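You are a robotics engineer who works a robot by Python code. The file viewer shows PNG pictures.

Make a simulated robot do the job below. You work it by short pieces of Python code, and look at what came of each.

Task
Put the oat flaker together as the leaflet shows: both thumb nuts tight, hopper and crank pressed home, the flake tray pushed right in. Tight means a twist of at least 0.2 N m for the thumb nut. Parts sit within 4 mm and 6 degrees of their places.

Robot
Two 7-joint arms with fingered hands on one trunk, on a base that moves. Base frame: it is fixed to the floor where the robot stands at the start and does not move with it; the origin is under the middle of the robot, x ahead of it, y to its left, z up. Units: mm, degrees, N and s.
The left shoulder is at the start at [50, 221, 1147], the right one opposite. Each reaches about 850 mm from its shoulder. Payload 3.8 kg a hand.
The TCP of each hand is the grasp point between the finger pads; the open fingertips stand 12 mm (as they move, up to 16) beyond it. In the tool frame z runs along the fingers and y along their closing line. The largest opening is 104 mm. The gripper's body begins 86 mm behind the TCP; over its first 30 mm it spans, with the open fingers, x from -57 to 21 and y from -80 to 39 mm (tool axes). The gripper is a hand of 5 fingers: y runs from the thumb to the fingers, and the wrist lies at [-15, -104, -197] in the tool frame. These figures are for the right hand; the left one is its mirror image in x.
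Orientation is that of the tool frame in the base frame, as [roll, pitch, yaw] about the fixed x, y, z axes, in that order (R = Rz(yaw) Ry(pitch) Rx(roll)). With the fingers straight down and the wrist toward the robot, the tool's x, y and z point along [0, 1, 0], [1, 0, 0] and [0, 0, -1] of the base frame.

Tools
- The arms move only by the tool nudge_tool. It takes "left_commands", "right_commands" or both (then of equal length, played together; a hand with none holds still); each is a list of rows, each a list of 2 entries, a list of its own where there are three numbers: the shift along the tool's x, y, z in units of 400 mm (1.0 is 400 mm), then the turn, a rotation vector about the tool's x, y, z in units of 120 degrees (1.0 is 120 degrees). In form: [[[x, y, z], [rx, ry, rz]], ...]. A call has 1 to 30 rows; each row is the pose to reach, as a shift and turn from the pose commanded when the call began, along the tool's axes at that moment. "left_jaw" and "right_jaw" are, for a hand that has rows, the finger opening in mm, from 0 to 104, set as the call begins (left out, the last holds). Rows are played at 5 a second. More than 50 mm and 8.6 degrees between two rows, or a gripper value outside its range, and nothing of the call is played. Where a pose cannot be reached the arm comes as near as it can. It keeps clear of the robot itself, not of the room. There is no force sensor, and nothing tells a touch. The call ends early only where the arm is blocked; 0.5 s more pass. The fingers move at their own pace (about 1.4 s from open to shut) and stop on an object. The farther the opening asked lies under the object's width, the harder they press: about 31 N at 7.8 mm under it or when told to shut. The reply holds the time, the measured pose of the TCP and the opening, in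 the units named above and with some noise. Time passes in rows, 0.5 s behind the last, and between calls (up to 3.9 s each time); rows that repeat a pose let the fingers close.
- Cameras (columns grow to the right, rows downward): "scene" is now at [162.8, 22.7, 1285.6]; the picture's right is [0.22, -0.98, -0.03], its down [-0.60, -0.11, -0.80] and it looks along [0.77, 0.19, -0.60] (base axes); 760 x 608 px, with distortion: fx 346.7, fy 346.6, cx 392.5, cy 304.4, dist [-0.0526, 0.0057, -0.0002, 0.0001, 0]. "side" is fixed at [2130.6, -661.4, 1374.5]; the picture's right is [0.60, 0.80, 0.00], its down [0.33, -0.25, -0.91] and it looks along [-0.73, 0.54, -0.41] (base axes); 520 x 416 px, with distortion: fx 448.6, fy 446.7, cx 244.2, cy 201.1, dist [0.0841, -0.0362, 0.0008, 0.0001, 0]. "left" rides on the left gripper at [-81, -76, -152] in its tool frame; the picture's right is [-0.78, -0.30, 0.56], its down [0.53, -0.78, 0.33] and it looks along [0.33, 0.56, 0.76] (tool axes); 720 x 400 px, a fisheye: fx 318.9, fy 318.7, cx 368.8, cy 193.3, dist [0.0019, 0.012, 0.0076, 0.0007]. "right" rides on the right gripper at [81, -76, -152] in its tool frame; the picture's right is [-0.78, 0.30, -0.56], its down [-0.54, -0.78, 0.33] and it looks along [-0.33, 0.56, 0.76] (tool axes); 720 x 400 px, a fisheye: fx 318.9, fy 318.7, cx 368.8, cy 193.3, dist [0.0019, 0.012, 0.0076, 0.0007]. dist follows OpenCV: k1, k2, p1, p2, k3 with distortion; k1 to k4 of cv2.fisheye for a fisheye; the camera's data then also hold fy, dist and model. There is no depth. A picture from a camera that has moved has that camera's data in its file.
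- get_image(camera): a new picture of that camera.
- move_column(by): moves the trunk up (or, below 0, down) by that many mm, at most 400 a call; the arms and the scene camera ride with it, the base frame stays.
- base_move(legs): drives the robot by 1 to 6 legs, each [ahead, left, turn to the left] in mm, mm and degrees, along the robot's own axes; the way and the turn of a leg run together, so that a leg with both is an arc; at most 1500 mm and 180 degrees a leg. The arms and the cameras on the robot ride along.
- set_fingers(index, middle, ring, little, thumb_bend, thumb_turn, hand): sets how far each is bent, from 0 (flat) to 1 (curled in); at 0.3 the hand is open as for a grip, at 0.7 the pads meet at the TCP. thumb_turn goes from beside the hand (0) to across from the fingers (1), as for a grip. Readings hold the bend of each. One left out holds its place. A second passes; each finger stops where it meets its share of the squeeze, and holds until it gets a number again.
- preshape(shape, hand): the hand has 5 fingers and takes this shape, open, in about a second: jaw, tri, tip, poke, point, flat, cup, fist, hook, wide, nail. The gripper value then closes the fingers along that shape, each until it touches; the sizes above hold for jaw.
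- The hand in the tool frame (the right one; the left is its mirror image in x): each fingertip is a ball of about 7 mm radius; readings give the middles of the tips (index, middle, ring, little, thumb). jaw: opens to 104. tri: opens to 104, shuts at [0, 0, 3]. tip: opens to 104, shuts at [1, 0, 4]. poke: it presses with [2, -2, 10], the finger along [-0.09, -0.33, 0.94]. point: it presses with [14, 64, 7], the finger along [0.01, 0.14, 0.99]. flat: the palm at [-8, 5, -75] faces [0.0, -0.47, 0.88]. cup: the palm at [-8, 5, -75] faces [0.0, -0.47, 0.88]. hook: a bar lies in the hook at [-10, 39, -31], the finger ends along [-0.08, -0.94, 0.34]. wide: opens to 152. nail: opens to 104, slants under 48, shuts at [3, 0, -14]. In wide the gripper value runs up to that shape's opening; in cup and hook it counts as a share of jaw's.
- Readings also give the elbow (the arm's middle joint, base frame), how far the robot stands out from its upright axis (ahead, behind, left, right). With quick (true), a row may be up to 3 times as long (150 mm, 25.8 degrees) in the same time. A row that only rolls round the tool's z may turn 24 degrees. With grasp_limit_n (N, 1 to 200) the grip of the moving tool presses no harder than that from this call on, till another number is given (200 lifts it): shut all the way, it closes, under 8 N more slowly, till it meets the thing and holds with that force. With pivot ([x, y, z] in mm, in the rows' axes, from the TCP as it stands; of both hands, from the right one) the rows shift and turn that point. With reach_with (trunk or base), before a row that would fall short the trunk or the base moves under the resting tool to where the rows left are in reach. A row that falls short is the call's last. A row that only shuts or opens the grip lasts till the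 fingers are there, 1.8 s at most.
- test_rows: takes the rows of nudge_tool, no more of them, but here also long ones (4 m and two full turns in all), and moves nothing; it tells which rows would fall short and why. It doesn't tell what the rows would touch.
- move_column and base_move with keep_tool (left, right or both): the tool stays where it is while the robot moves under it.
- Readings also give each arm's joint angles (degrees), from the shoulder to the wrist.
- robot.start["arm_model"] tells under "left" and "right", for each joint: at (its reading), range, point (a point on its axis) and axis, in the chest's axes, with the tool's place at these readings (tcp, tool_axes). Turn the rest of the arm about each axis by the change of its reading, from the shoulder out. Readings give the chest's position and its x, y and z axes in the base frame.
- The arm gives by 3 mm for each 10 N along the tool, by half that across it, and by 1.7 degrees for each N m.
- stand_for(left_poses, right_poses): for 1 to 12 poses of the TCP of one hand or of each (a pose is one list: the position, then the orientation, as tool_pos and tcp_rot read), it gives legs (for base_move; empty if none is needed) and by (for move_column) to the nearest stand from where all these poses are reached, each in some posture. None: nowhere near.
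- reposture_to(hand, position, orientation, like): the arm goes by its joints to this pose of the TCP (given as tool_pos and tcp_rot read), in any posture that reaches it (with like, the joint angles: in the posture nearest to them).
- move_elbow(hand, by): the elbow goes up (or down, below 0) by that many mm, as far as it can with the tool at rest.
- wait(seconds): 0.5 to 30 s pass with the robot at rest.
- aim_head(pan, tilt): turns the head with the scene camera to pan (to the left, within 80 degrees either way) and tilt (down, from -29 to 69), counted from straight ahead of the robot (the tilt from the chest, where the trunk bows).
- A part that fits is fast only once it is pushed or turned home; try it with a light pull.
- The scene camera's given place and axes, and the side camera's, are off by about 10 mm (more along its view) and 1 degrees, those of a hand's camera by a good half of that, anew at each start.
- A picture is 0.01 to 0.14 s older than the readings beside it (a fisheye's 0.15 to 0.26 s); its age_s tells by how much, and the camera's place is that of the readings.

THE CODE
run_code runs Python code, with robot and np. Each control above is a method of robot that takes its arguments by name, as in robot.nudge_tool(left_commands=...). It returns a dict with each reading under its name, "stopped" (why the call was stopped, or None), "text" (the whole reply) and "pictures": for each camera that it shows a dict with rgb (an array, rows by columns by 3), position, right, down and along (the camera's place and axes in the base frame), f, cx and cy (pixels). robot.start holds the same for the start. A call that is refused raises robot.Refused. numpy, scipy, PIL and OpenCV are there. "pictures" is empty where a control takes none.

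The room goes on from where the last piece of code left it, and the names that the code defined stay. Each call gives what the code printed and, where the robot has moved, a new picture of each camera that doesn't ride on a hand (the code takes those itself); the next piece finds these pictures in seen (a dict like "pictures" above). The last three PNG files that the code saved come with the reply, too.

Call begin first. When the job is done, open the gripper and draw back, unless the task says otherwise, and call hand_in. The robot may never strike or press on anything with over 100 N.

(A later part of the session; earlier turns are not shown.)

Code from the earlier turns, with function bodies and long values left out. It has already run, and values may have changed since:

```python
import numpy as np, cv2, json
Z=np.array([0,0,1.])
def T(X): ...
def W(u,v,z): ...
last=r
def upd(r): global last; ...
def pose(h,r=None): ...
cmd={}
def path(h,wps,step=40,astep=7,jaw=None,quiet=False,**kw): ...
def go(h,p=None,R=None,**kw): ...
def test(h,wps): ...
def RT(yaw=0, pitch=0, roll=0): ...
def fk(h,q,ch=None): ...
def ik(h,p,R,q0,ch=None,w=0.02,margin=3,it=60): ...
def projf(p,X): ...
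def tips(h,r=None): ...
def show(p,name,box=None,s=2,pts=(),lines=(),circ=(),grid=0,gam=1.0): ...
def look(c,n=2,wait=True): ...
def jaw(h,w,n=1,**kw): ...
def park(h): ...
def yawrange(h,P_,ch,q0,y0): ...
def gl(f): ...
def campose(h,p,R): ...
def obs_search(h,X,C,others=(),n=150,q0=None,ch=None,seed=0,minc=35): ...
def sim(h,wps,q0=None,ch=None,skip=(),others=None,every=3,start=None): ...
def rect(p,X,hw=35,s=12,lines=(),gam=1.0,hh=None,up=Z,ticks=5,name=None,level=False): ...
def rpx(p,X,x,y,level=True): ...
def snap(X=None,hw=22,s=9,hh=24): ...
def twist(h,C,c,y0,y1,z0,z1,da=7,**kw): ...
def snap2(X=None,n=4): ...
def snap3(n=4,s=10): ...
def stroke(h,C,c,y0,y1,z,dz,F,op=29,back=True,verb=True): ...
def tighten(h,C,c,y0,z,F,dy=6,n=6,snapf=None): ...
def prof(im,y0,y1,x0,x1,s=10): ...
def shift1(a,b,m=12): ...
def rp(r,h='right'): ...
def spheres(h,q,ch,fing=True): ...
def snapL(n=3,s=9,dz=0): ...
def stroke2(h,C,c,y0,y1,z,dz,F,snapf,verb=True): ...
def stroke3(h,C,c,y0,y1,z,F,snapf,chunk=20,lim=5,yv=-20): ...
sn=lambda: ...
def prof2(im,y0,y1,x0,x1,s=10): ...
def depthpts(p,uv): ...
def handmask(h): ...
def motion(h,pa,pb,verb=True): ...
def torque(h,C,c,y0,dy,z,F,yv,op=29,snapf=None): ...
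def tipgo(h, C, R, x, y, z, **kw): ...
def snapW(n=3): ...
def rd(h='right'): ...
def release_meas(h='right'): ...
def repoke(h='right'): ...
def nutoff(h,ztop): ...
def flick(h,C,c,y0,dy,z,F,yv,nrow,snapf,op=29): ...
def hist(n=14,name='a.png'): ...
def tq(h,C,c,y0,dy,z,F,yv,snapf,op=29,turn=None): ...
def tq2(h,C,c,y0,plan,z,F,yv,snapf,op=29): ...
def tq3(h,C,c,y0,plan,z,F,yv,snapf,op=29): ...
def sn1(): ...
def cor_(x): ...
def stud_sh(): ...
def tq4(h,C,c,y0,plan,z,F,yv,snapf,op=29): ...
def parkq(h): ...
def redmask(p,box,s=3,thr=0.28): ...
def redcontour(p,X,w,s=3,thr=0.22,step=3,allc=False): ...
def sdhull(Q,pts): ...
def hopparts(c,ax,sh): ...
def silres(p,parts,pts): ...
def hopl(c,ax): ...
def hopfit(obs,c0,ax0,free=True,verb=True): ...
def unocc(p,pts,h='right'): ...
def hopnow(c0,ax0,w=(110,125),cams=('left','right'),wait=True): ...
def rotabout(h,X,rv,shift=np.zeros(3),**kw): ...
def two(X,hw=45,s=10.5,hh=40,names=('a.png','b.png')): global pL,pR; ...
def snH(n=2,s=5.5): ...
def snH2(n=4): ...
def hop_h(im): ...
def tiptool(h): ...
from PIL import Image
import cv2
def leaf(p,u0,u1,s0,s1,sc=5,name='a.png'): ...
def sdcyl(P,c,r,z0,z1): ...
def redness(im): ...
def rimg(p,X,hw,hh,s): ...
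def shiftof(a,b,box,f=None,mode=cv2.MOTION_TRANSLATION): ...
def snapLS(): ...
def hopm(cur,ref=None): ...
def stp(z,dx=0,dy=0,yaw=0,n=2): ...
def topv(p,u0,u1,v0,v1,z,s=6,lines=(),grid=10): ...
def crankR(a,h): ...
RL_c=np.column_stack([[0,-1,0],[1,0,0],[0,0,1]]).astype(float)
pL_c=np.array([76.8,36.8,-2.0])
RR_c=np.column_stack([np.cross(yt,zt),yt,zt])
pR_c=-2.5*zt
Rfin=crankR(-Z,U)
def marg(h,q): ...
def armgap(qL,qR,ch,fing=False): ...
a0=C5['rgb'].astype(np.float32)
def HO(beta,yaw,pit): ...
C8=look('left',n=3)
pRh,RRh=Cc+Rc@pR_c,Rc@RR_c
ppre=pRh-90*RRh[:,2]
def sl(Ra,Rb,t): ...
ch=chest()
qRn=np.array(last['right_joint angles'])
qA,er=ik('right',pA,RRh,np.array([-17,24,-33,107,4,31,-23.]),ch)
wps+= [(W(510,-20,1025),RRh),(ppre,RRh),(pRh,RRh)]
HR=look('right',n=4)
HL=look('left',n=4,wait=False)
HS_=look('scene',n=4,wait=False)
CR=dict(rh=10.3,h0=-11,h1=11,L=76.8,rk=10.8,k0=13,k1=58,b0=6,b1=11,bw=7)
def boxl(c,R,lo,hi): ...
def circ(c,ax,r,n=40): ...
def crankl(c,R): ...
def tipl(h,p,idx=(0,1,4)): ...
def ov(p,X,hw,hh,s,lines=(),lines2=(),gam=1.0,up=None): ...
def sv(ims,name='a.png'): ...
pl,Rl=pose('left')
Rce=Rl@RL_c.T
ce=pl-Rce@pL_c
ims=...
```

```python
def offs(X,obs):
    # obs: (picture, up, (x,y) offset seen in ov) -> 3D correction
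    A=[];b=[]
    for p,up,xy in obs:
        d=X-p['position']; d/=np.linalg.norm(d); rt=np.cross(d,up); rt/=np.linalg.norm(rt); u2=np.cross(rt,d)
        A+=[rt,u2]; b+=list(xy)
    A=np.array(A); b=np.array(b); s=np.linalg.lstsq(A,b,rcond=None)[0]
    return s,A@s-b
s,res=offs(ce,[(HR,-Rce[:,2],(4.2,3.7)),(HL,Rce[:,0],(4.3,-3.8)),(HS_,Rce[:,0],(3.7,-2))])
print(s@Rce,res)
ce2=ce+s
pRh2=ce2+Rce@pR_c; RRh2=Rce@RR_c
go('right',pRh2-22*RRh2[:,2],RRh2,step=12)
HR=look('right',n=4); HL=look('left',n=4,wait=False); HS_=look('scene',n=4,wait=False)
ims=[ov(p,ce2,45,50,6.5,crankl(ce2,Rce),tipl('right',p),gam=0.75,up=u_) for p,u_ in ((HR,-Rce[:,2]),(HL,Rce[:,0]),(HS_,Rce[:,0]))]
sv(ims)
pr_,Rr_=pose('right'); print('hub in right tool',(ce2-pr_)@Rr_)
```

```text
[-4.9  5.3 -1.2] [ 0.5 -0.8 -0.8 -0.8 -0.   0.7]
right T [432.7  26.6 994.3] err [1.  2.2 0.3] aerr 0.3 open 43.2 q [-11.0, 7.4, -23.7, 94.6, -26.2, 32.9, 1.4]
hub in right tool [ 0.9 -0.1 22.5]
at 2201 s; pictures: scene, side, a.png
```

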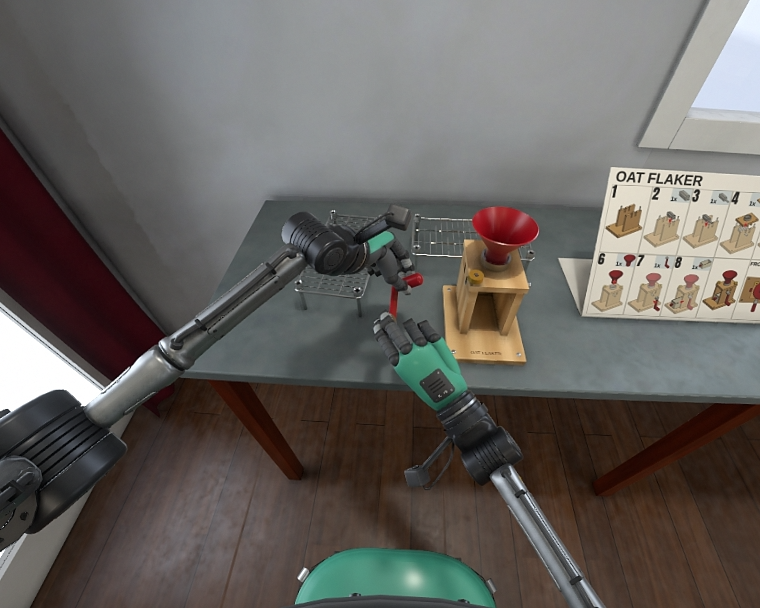

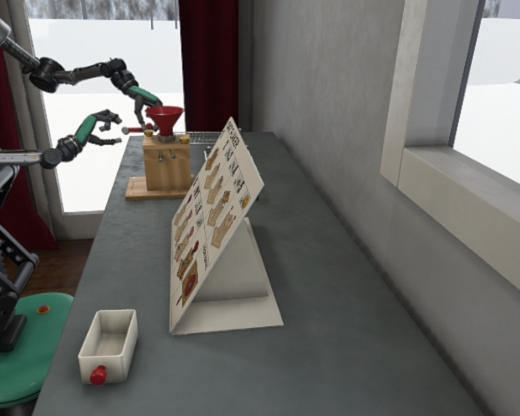

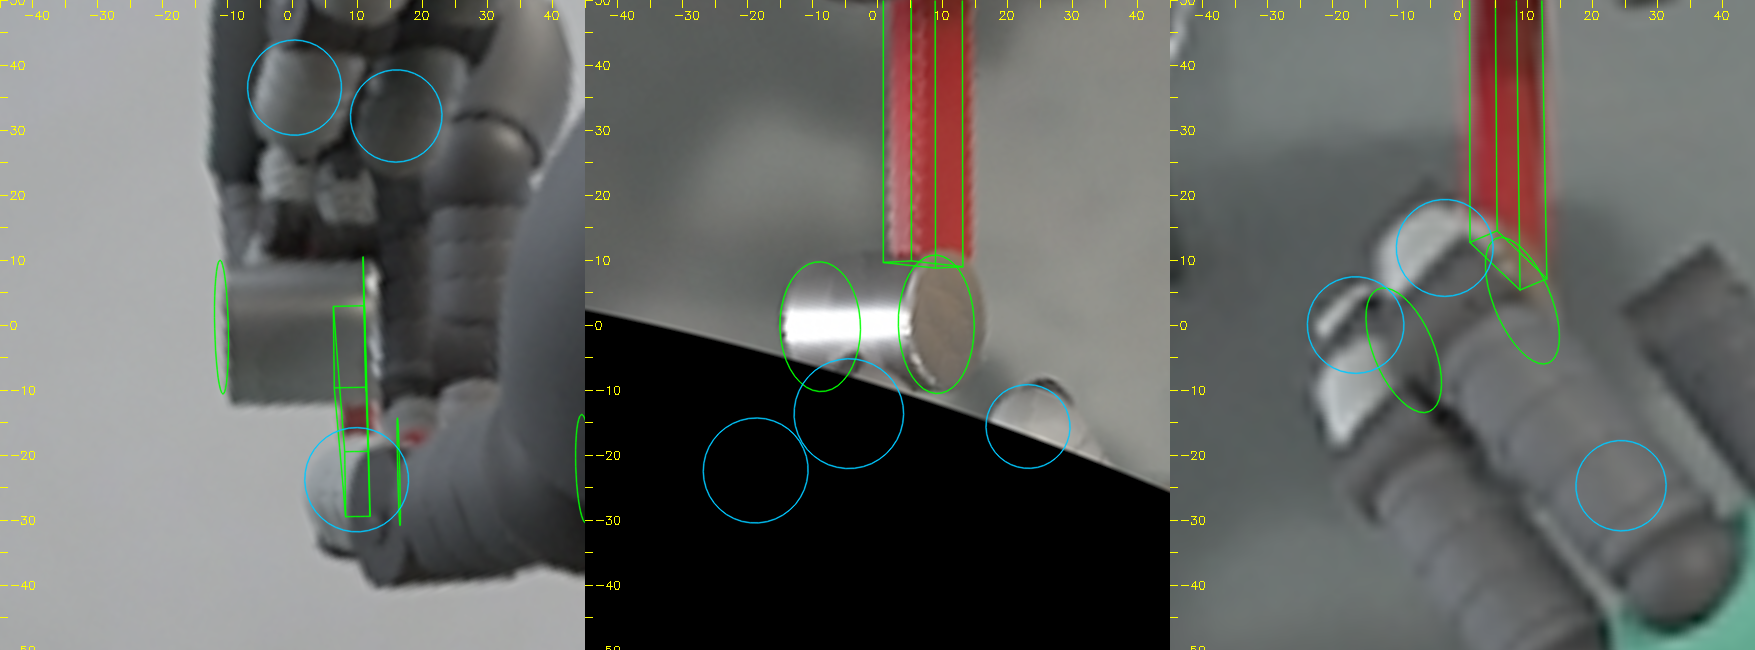

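```python
CR.update(rh=11,h0=-11.5,h1=11.5,b0=6.5,b1=11.5)
ce2=ce2+0.7*Rce[:,1]
pRh2=ce2-3.0*RRh2[:,2]
go('right',pRh2,RRh2,step=6)
jaw('right',32,n=3)
HR=look('right',n=4); HL=look('left',n=4,wait=False); HS_=look('scene',n=4,wait=False)
ims=[ov(p,ce2,36,40,8,crankl(ce2,Rce),tipl('right',p),gam=0.75,up=u_) for p,u_ in ((HR,-Rce[:,2]),(HL,Rce[:,0]),(HS_,Rce[:,0]))]
sv(ims)
pr_,Rr_=pose('right'); print('hub in right tool',(ce2-pr_)@Rr_,last['right_fingertips'])
```

```text
right T [425.7  45.7 989.6] err [1.7 1.7 0. ] aerr 0.1 open 43.2 q [-7.1, 5.7, -24.0, 90.0, -26.1, 33.3, 1.4]
hub in right tool [1.  0.8 0.7] [[7.7, 23.4, 3.6], [-9.0, 23.0, 4.2], [-24.5, -7.7, -55.0], [-36.4, -9.1, -62.5], [-0.5, -23.9, 3.3]]
at 2203 s; pictures: scene, side, a.png
```

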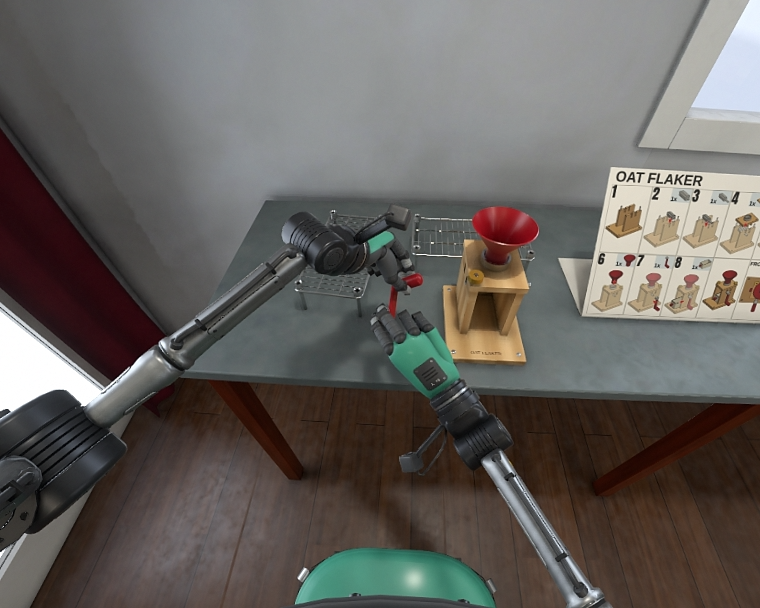

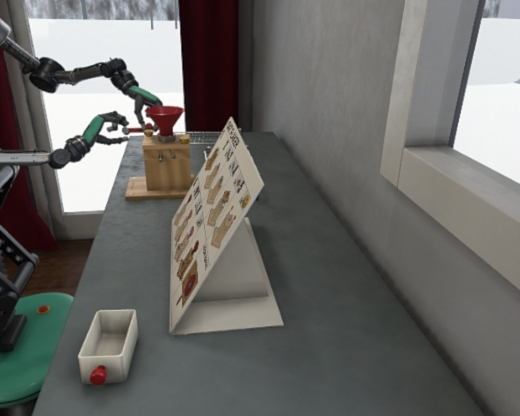

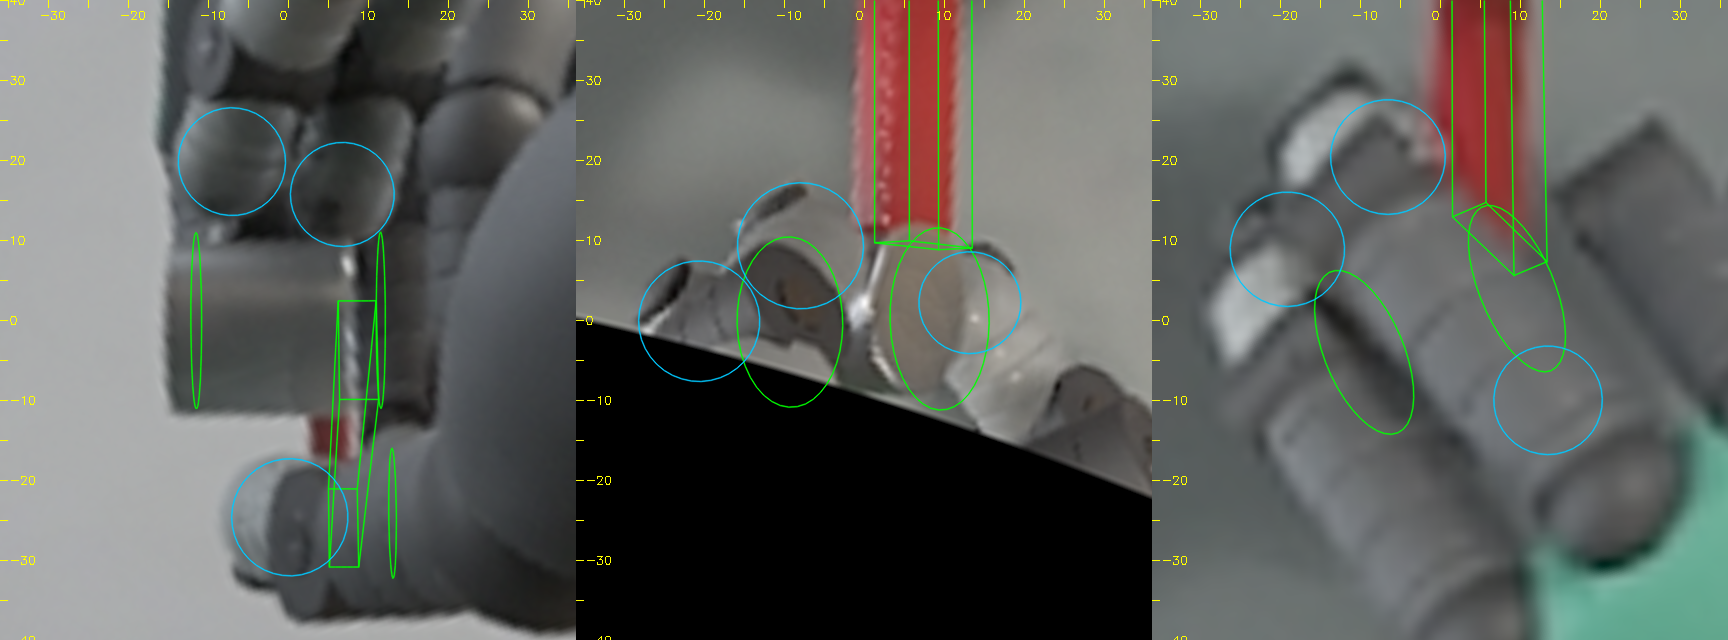

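```python
def lstate(c):
    b=c['rgb'].astype(np.float32)
    return 'handle',np.round(shiftof(a0,b,(365,212,412,256),redness)[0],1),'bar',np.round(shiftof(a0,b,(340,318,385,358),redness)[0],1)
print(lstate(C8),lstate(HL),last['left_opening'],last['left_fingertips'])
for i in range(3):
    r=robot.wait(seconds=2); upd(r); c=look('left',n=2,wait=False); print(lstate(c),last['left_opening'],last['left_fingertips'])
show(HL,'l.png',box=(270,170,470,400),s=5); show(HS_,'s.png',box=(340,240,460,380),s=8); show(HR,'r.png',box=(280,140,460,320),s=6)
```

```text
('handle', array([ 0. , -1.6], dtype=float32), 'bar', array([-1.8, -8.9], dtype=float32)) ('handle', array([-0.7,  0.4], dtype=float32), 'bar', array([-3.9, -3.3], dtype=float32)) 12.5 [[-8.2, 12.2, 4.9], [9.8, 13.8, 3.5], [24.5, -5.1, -65.9], [36.4, -6.5, -70.9], [0.0, -17.3, 3.3]]
('handle', array([-0.8,  0.3], dtype=float32), 'bar', array([-4.1, -5.6], dtype=float32)) 13.0 [[-8.4, 13.3, 3.3], [9.1, 11.8, 4.1], [24.5, -5.1, -65.9], [36.4, -6.5, -70.9], [0.0, -17.3, 3.3]]
('handle', array([-0.9,  0.2], dtype=float32), 'bar', array([-4.4, -7.1], dtype=float32)) 13.0 [[-8.4, 13.3, 3.3], [9.1, 11.8, 4.1], [24.5, -5.1, -65.9], [36.4, -6.5, -70.9], [0.0, -17.3, 3.3]]
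('handle', array([-1. ,  0.2], dtype=float32), 'bar', array([-4.4, -7.2], dtype=float32)) 13.0 [[-8.4, 13.3, 3.3], [9.1, 11.8, 4.1], [24.5, -5.1, -65.9], [36.4, -6.5, -70.9], [0.0, -17.3, 3.3]]
at 2209 s; pictures: scene, side, l.png, s.png, r.png
```

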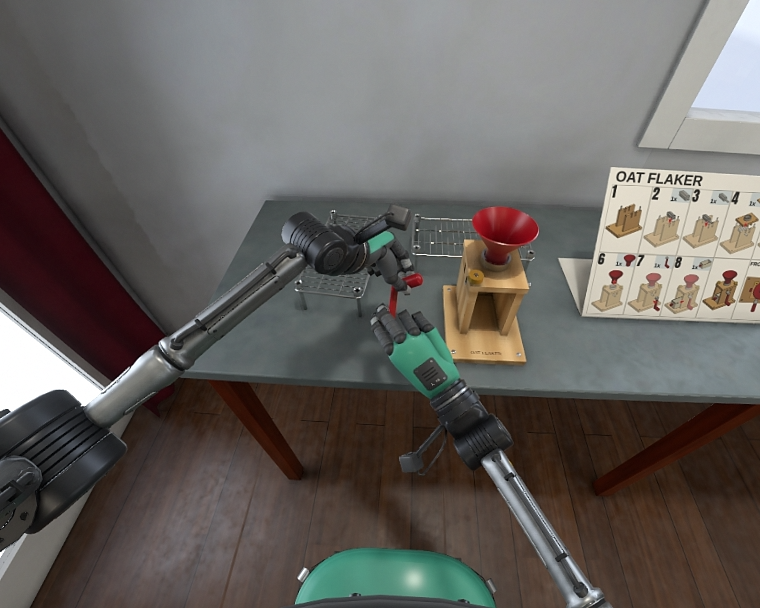

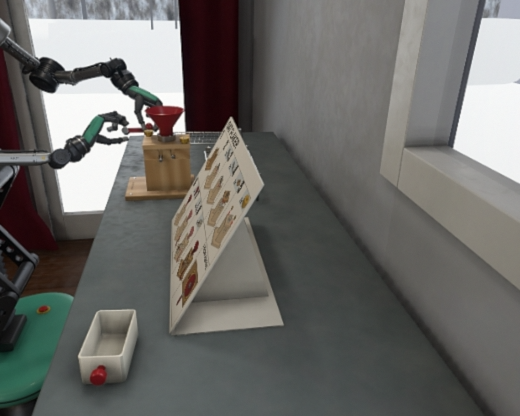

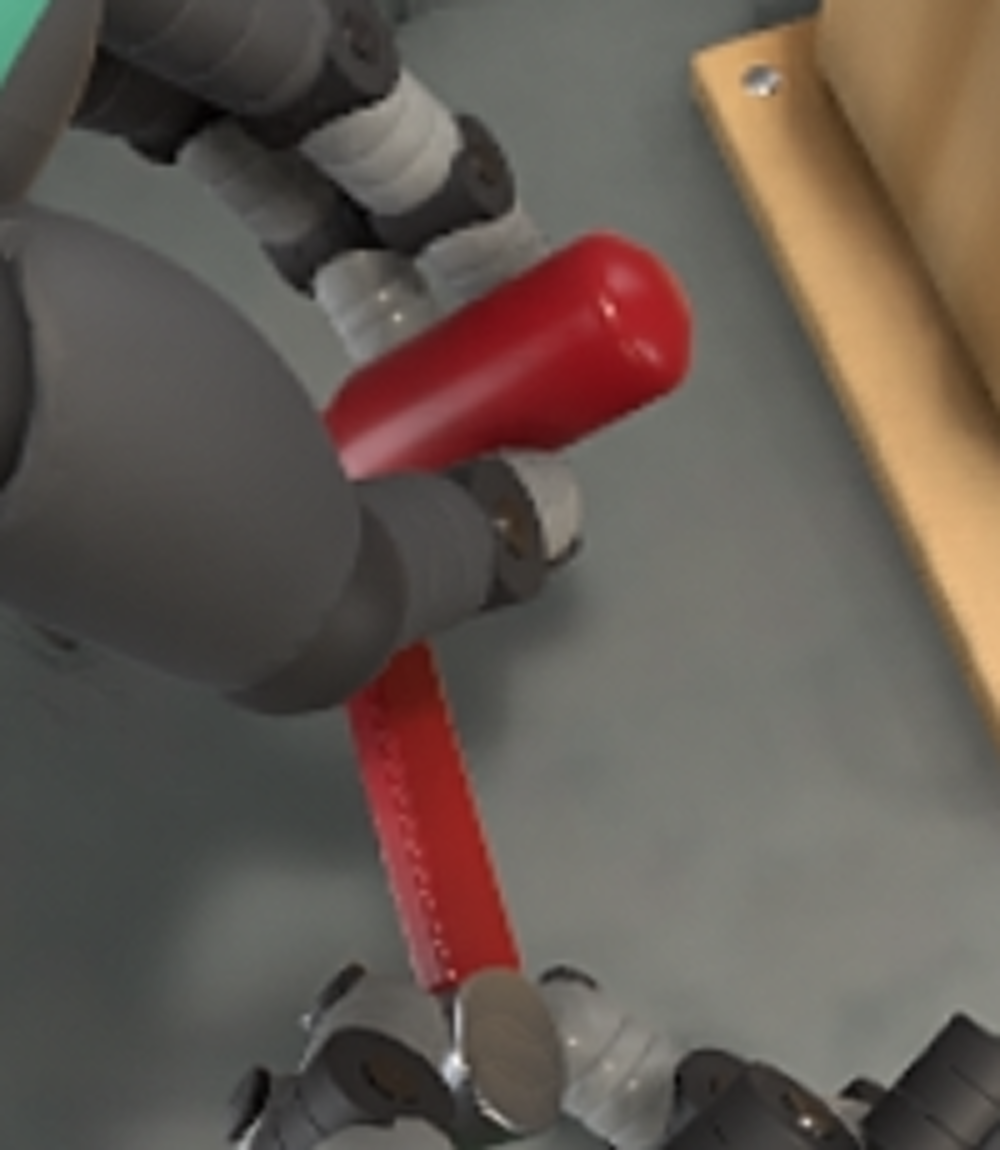

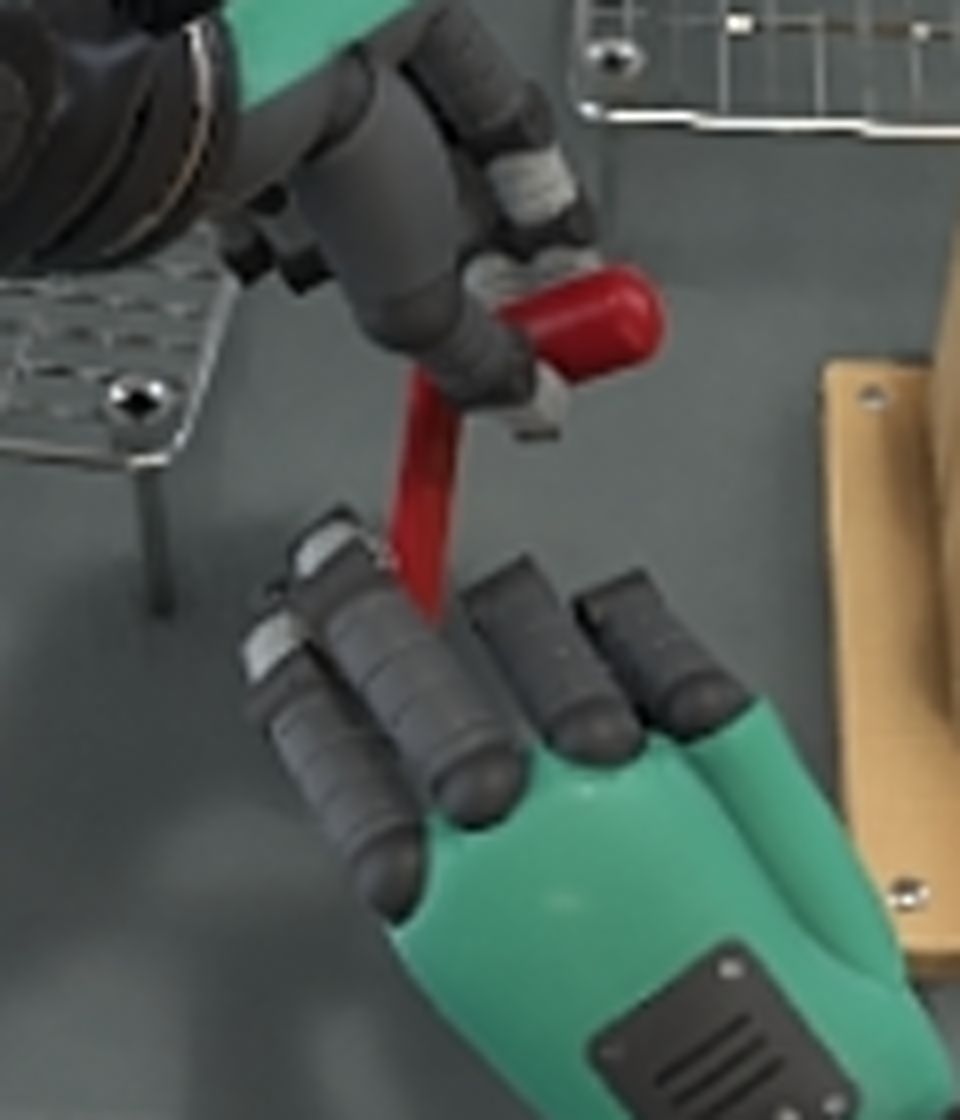

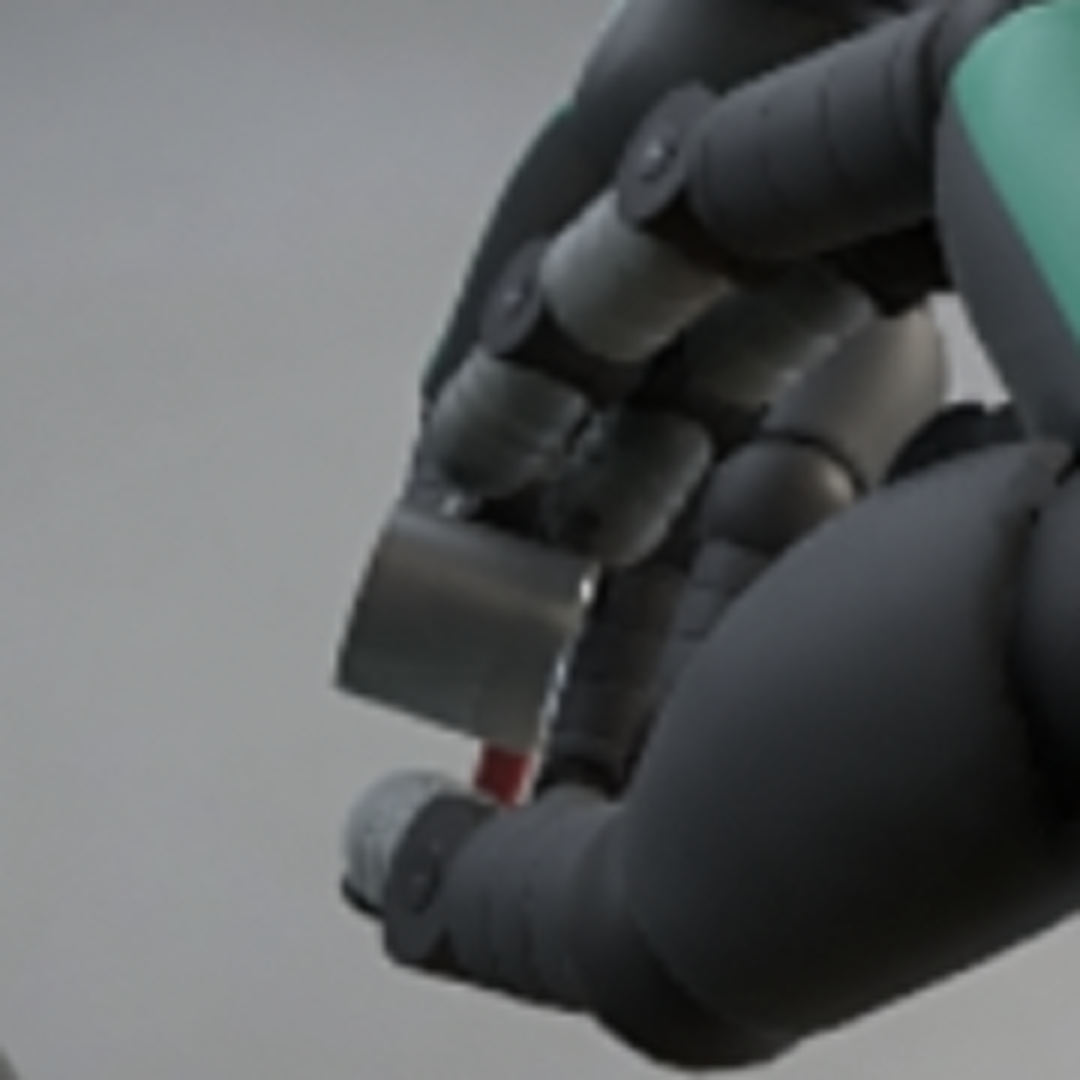

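```python
ce3=ce2-3.2*Rce[:,1]
go('right',ce3-4.6*RRh2[:,2]+0.3*RRh2[:,1],RRh2)
jaw('right',28,n=3)
def hv():
    global HR,HL
    HR=look('right',n=4); HL=look('left',n=4,wait=False)
    sv([ov(p,ce3,36,36,11,crankl(ce3,Rce),tipl('right',p),gam=0.7,up=u_) for p,u_ in ((HR,-Rce[:,2]),(HL,Rce[:,0]))])
    pr_,Rr_=pose('right'); print('hub in right tool',(ce3-pr_)@Rr_,last['right_opening'],last['right_fingertips'],last['left_opening'])
hv()
```

```text
right T [422.   44.5 989.7] err [0.5 2.5 1.1] aerr 0.1 open 31.2 q [-7.2, 5.3, -24.2, 89.9, -26.2, 33.2, 1.0]
hub in right tool [ 0.9 -1.6  2.3] 28.2 [[8.3, 20.7, 4.1], [-8.9, 20.7, 4.3], [-24.5, -7.7, -55.0], [-36.4, -9.1, -62.5], [-0.6, -22.0, 3.0]] 13.0
at 2211 s; pictures: scene, side, a.png
```

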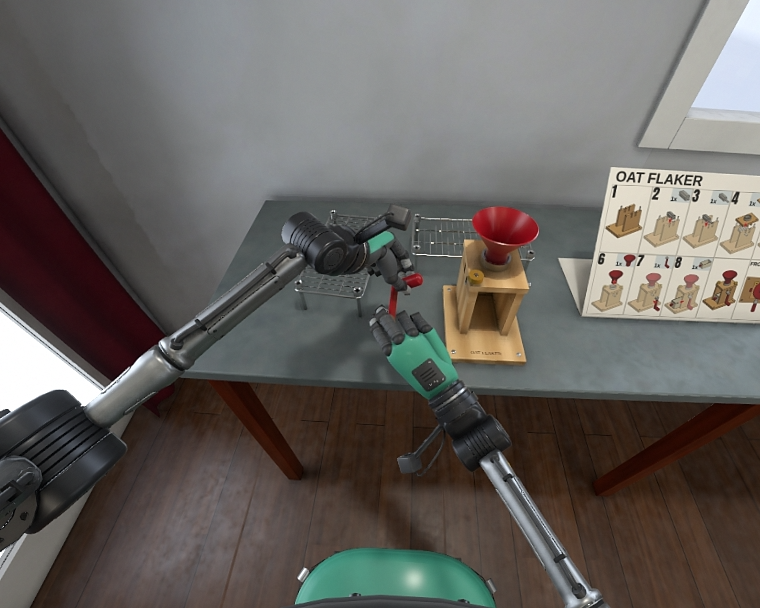

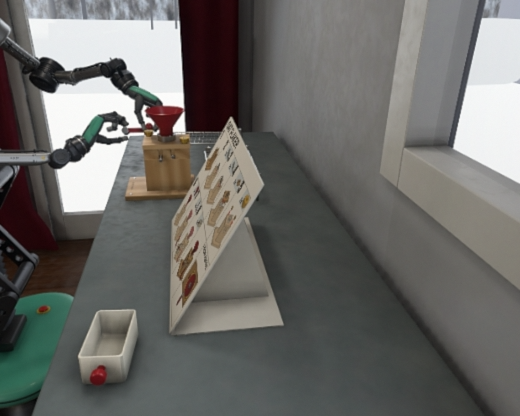

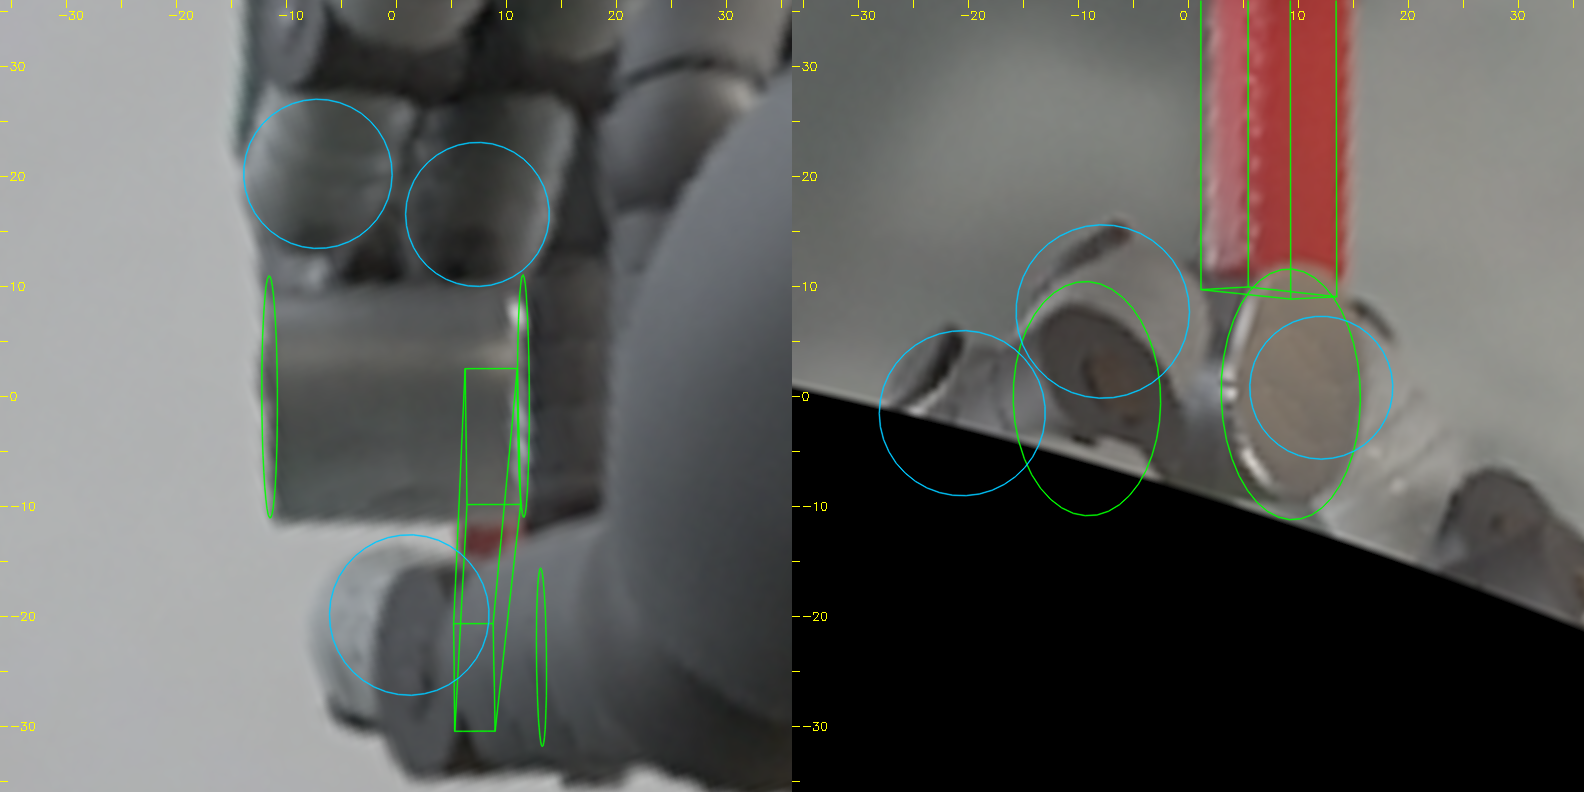

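```python
jaw('right',0,n=8,grasp_limit_n=6)
print(last['right_opening'],last['right_fingertips'])
jaw('right',0,n=5,grasp_limit_n=14)
r=robot.wait(seconds=2); upd(r)
hv()
```

```text
17.7 [[8.2, 16.5, 3.6], [-7.5, 16.1, 3.8], [-24.9, -3.9, -66.2], [-36.6, -5.8, -71.2], [0.0, -16.1, 3.3]]
hub in right tool [ 0.9 -1.5  2.4] 17.4 [[8.2, 16.5, 3.6], [-9.0, 16.1, 2.5], [-24.2, -4.4, -64.9], [-36.6, -6.0, -69.6], [-1.2, -15.0, 3.1]] 13.0
at 2217 s; pictures: scene, side, a.png
```

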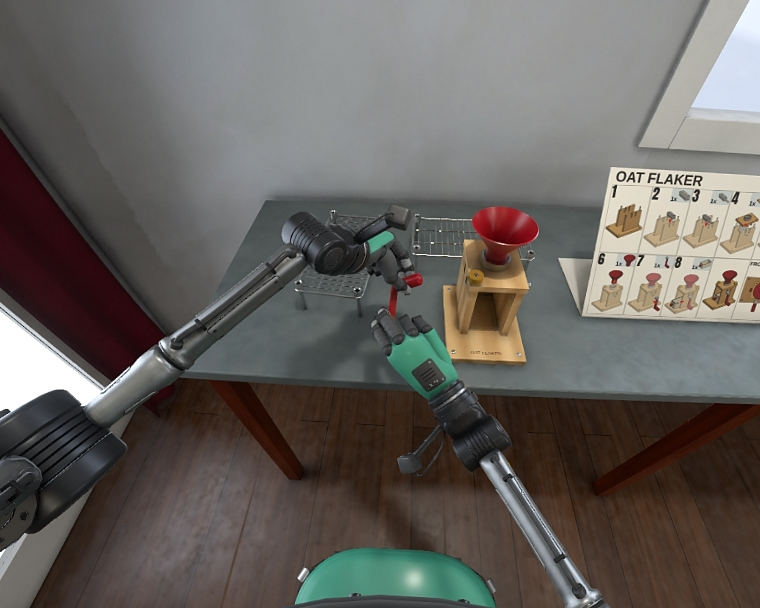

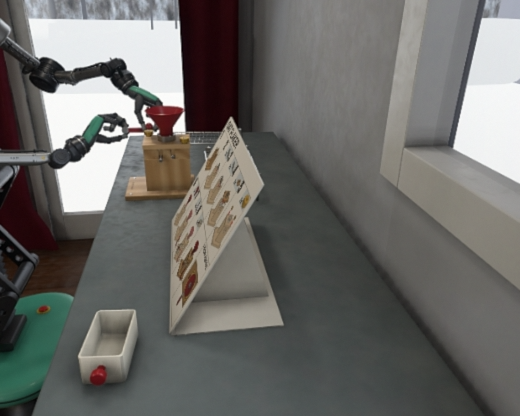

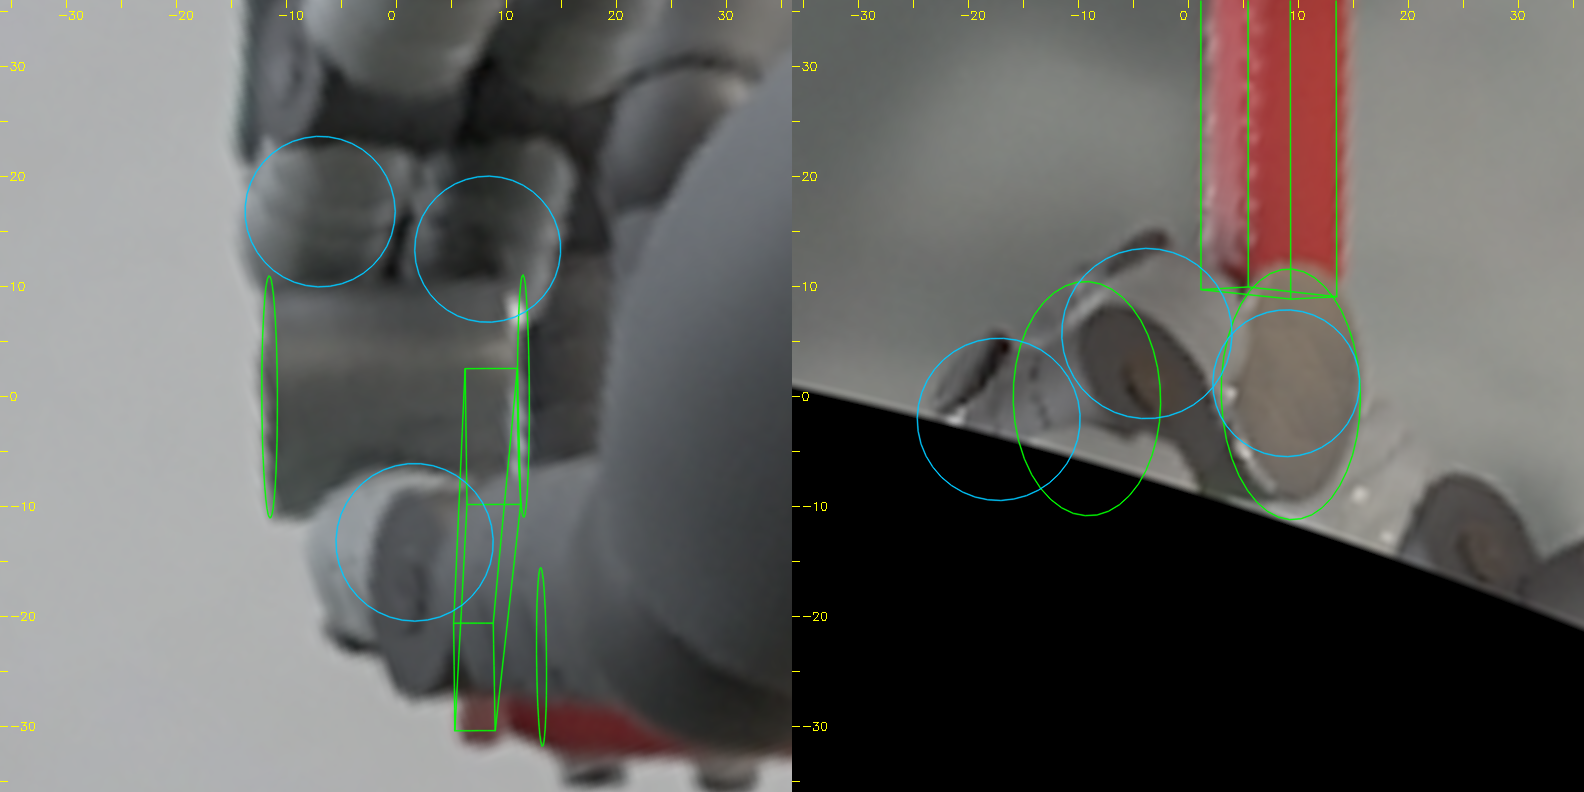

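```python
jaw('left',20,n=4)
r=robot.wait(seconds=2); upd(r)
hv(); Image.open('a.png').save('b.png')
print(lstate(HL))
jaw('left',38,n=4)
r=robot.wait(seconds=3); upd(r)
hv(); print(lstate(HL))
show(HL,'l.png',box=(270,170,470,400),s=4)
```

```text
hub in right tool [ 0.9 -1.5  2.4] 17.2 [[8.9, 15.7, 3.9], [-8.4, 16.2, 4.5], [-24.2, -4.4, -64.9], [-36.6, -6.0, -69.6], [-1.2, -15.0, 3.1]] 17.2
('handle', array([-1.5,  0.1], dtype=float32), 'bar', array([-4.2, -5.7], dtype=float32))
hub in right tool [ 0.9 -1.5  2.3] 16.9 [[9.0, 14.6, 4.3], [-8.9, 15.4, 3.2], [-24.2, -4.4, -64.9], [-36.6, -6.0, -69.6], [0.7, -16.2, 3.6]] 35.2
('handle', array([-3.3,  0.8], dtype=float32), 'bar', array([-3.4, -0.4], dtype=float32))
at 2227 s; pictures: scene, side, b.png, a.png, l.png
```

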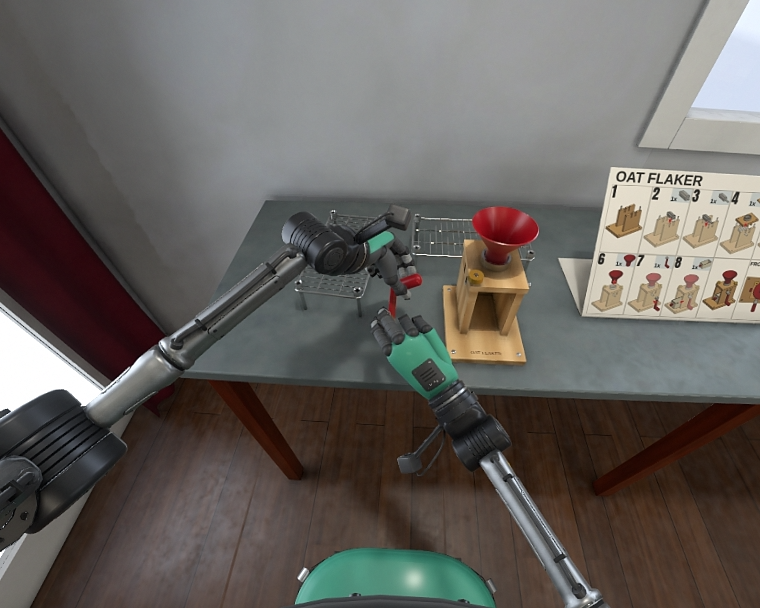

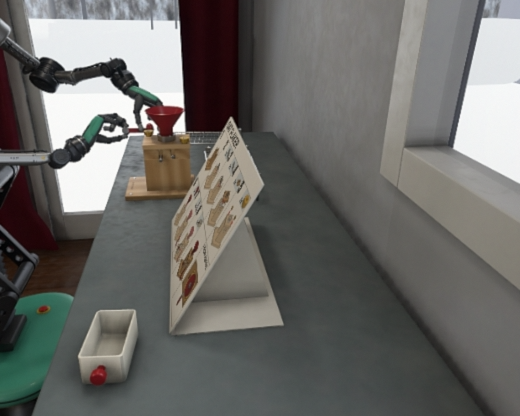

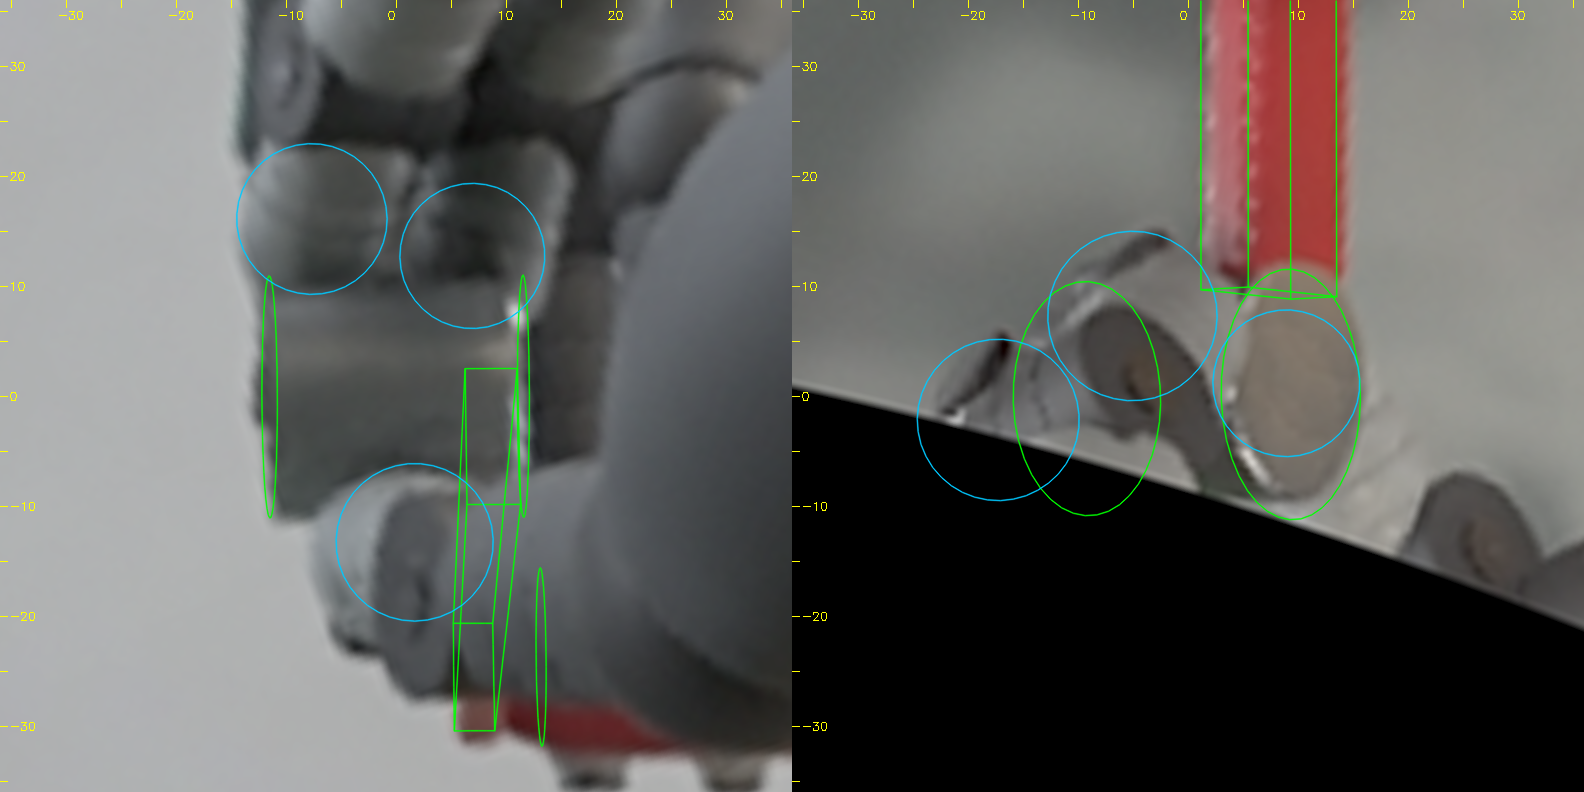

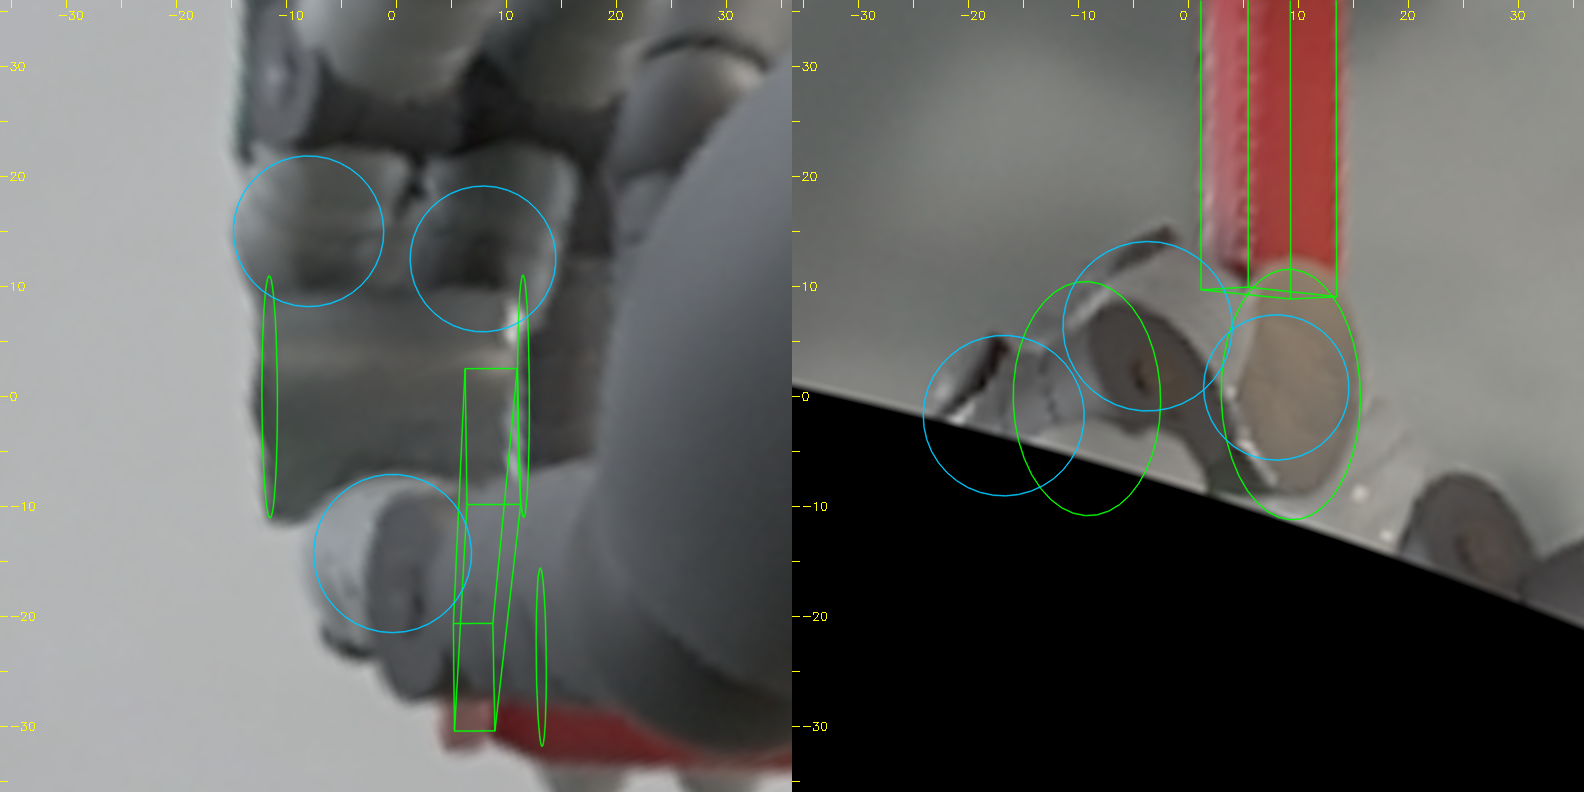

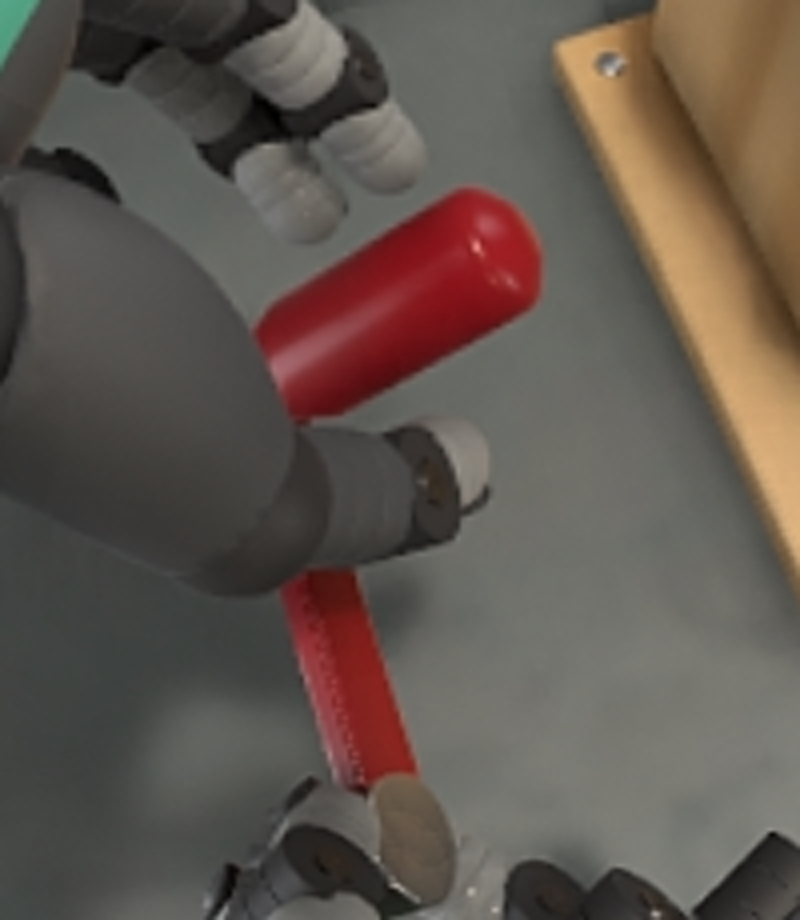

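```python
pl,Rl=cmd['left']
go('left',pl-45*Rl[:,2],Rl,step=10)
go('left',W(300,110,1130),RT(-10,10))
RH0=look('right',n=4)
pr_,Rr_=cmd['right']
Rf=Rfin@RR_c
wps=[(W(430,45,1010),sl(Rr_,Rf,0.33)),(W(445,45,1020),sl(Rr_,Rf,0.66)),(W(460,45,1010),Rf)]
sim('right',wps); print(test('right',wps))
print(last['right_opening'])
```

```text
left T [ 426.3  126.2 1044.7] err [-1.1  2.3  0.6] aerr 0.1 open 35.2 q [38.1, 28.6, -41.9, 98.7, 38.9, -61.9, 53.5]
left T [ 298.2  112.5 1127.8] err [-0.4  3.1 -2.2] aerr 0.1 open 35.1 q [46.6, 46.6, -41.9, 114.6, 38.5, -75.2, 38.2]
0 [424.  43. 993.] [ -9.   6. -25.  95. -25.  25.   4.] 0.0 (91, 'table', 'finger')  elb [ 701. -424. 1033.]
3 [ 429.   44. 1006.] [-10.   8. -28. 107. -20.   1.  13.] 0.0 (103, 'flaker', 'finger')  elb [ 712. -429. 1034.]
6 [ 436.   45. 1014.] [ -8.   9. -29. 115. -11. -23.  17.] 0.0 (94, 'flaker', 'finger')  elb [ 715. -417. 1033.]
9 [ 445.   45. 1020.] [ -3.   6. -27. 119.  -2. -45.  21.] 0.0 (83, 'flaker', 'finger')  elb [ 699. -395. 1032.]
12 [ 454.   45. 1014.] [  2.   1. -22. 117.   4. -65.  26.] 0.0 (61, 'flaker', 'palm')  elb [ 674. -365. 1033.]
14 [ 460.   45. 1010.] [  7.  -3. -18. 114.   8. -77.  29.] 0.0 (46, 'flaker', 'palm')  elb [ 659. -341. 1038.]
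every row is in reach
right fingertips at the last pose, as now bent (base frame): [[826.0, -134.0, 1011.0], [840.0, -142.0, 1004.0], [870.0, -180.0, 1057.0], [880.0, -188.0, 1056.0], [818.0, -165.0, 1008.0]]
16.8
at 2230 s; pictures: scene, side
```

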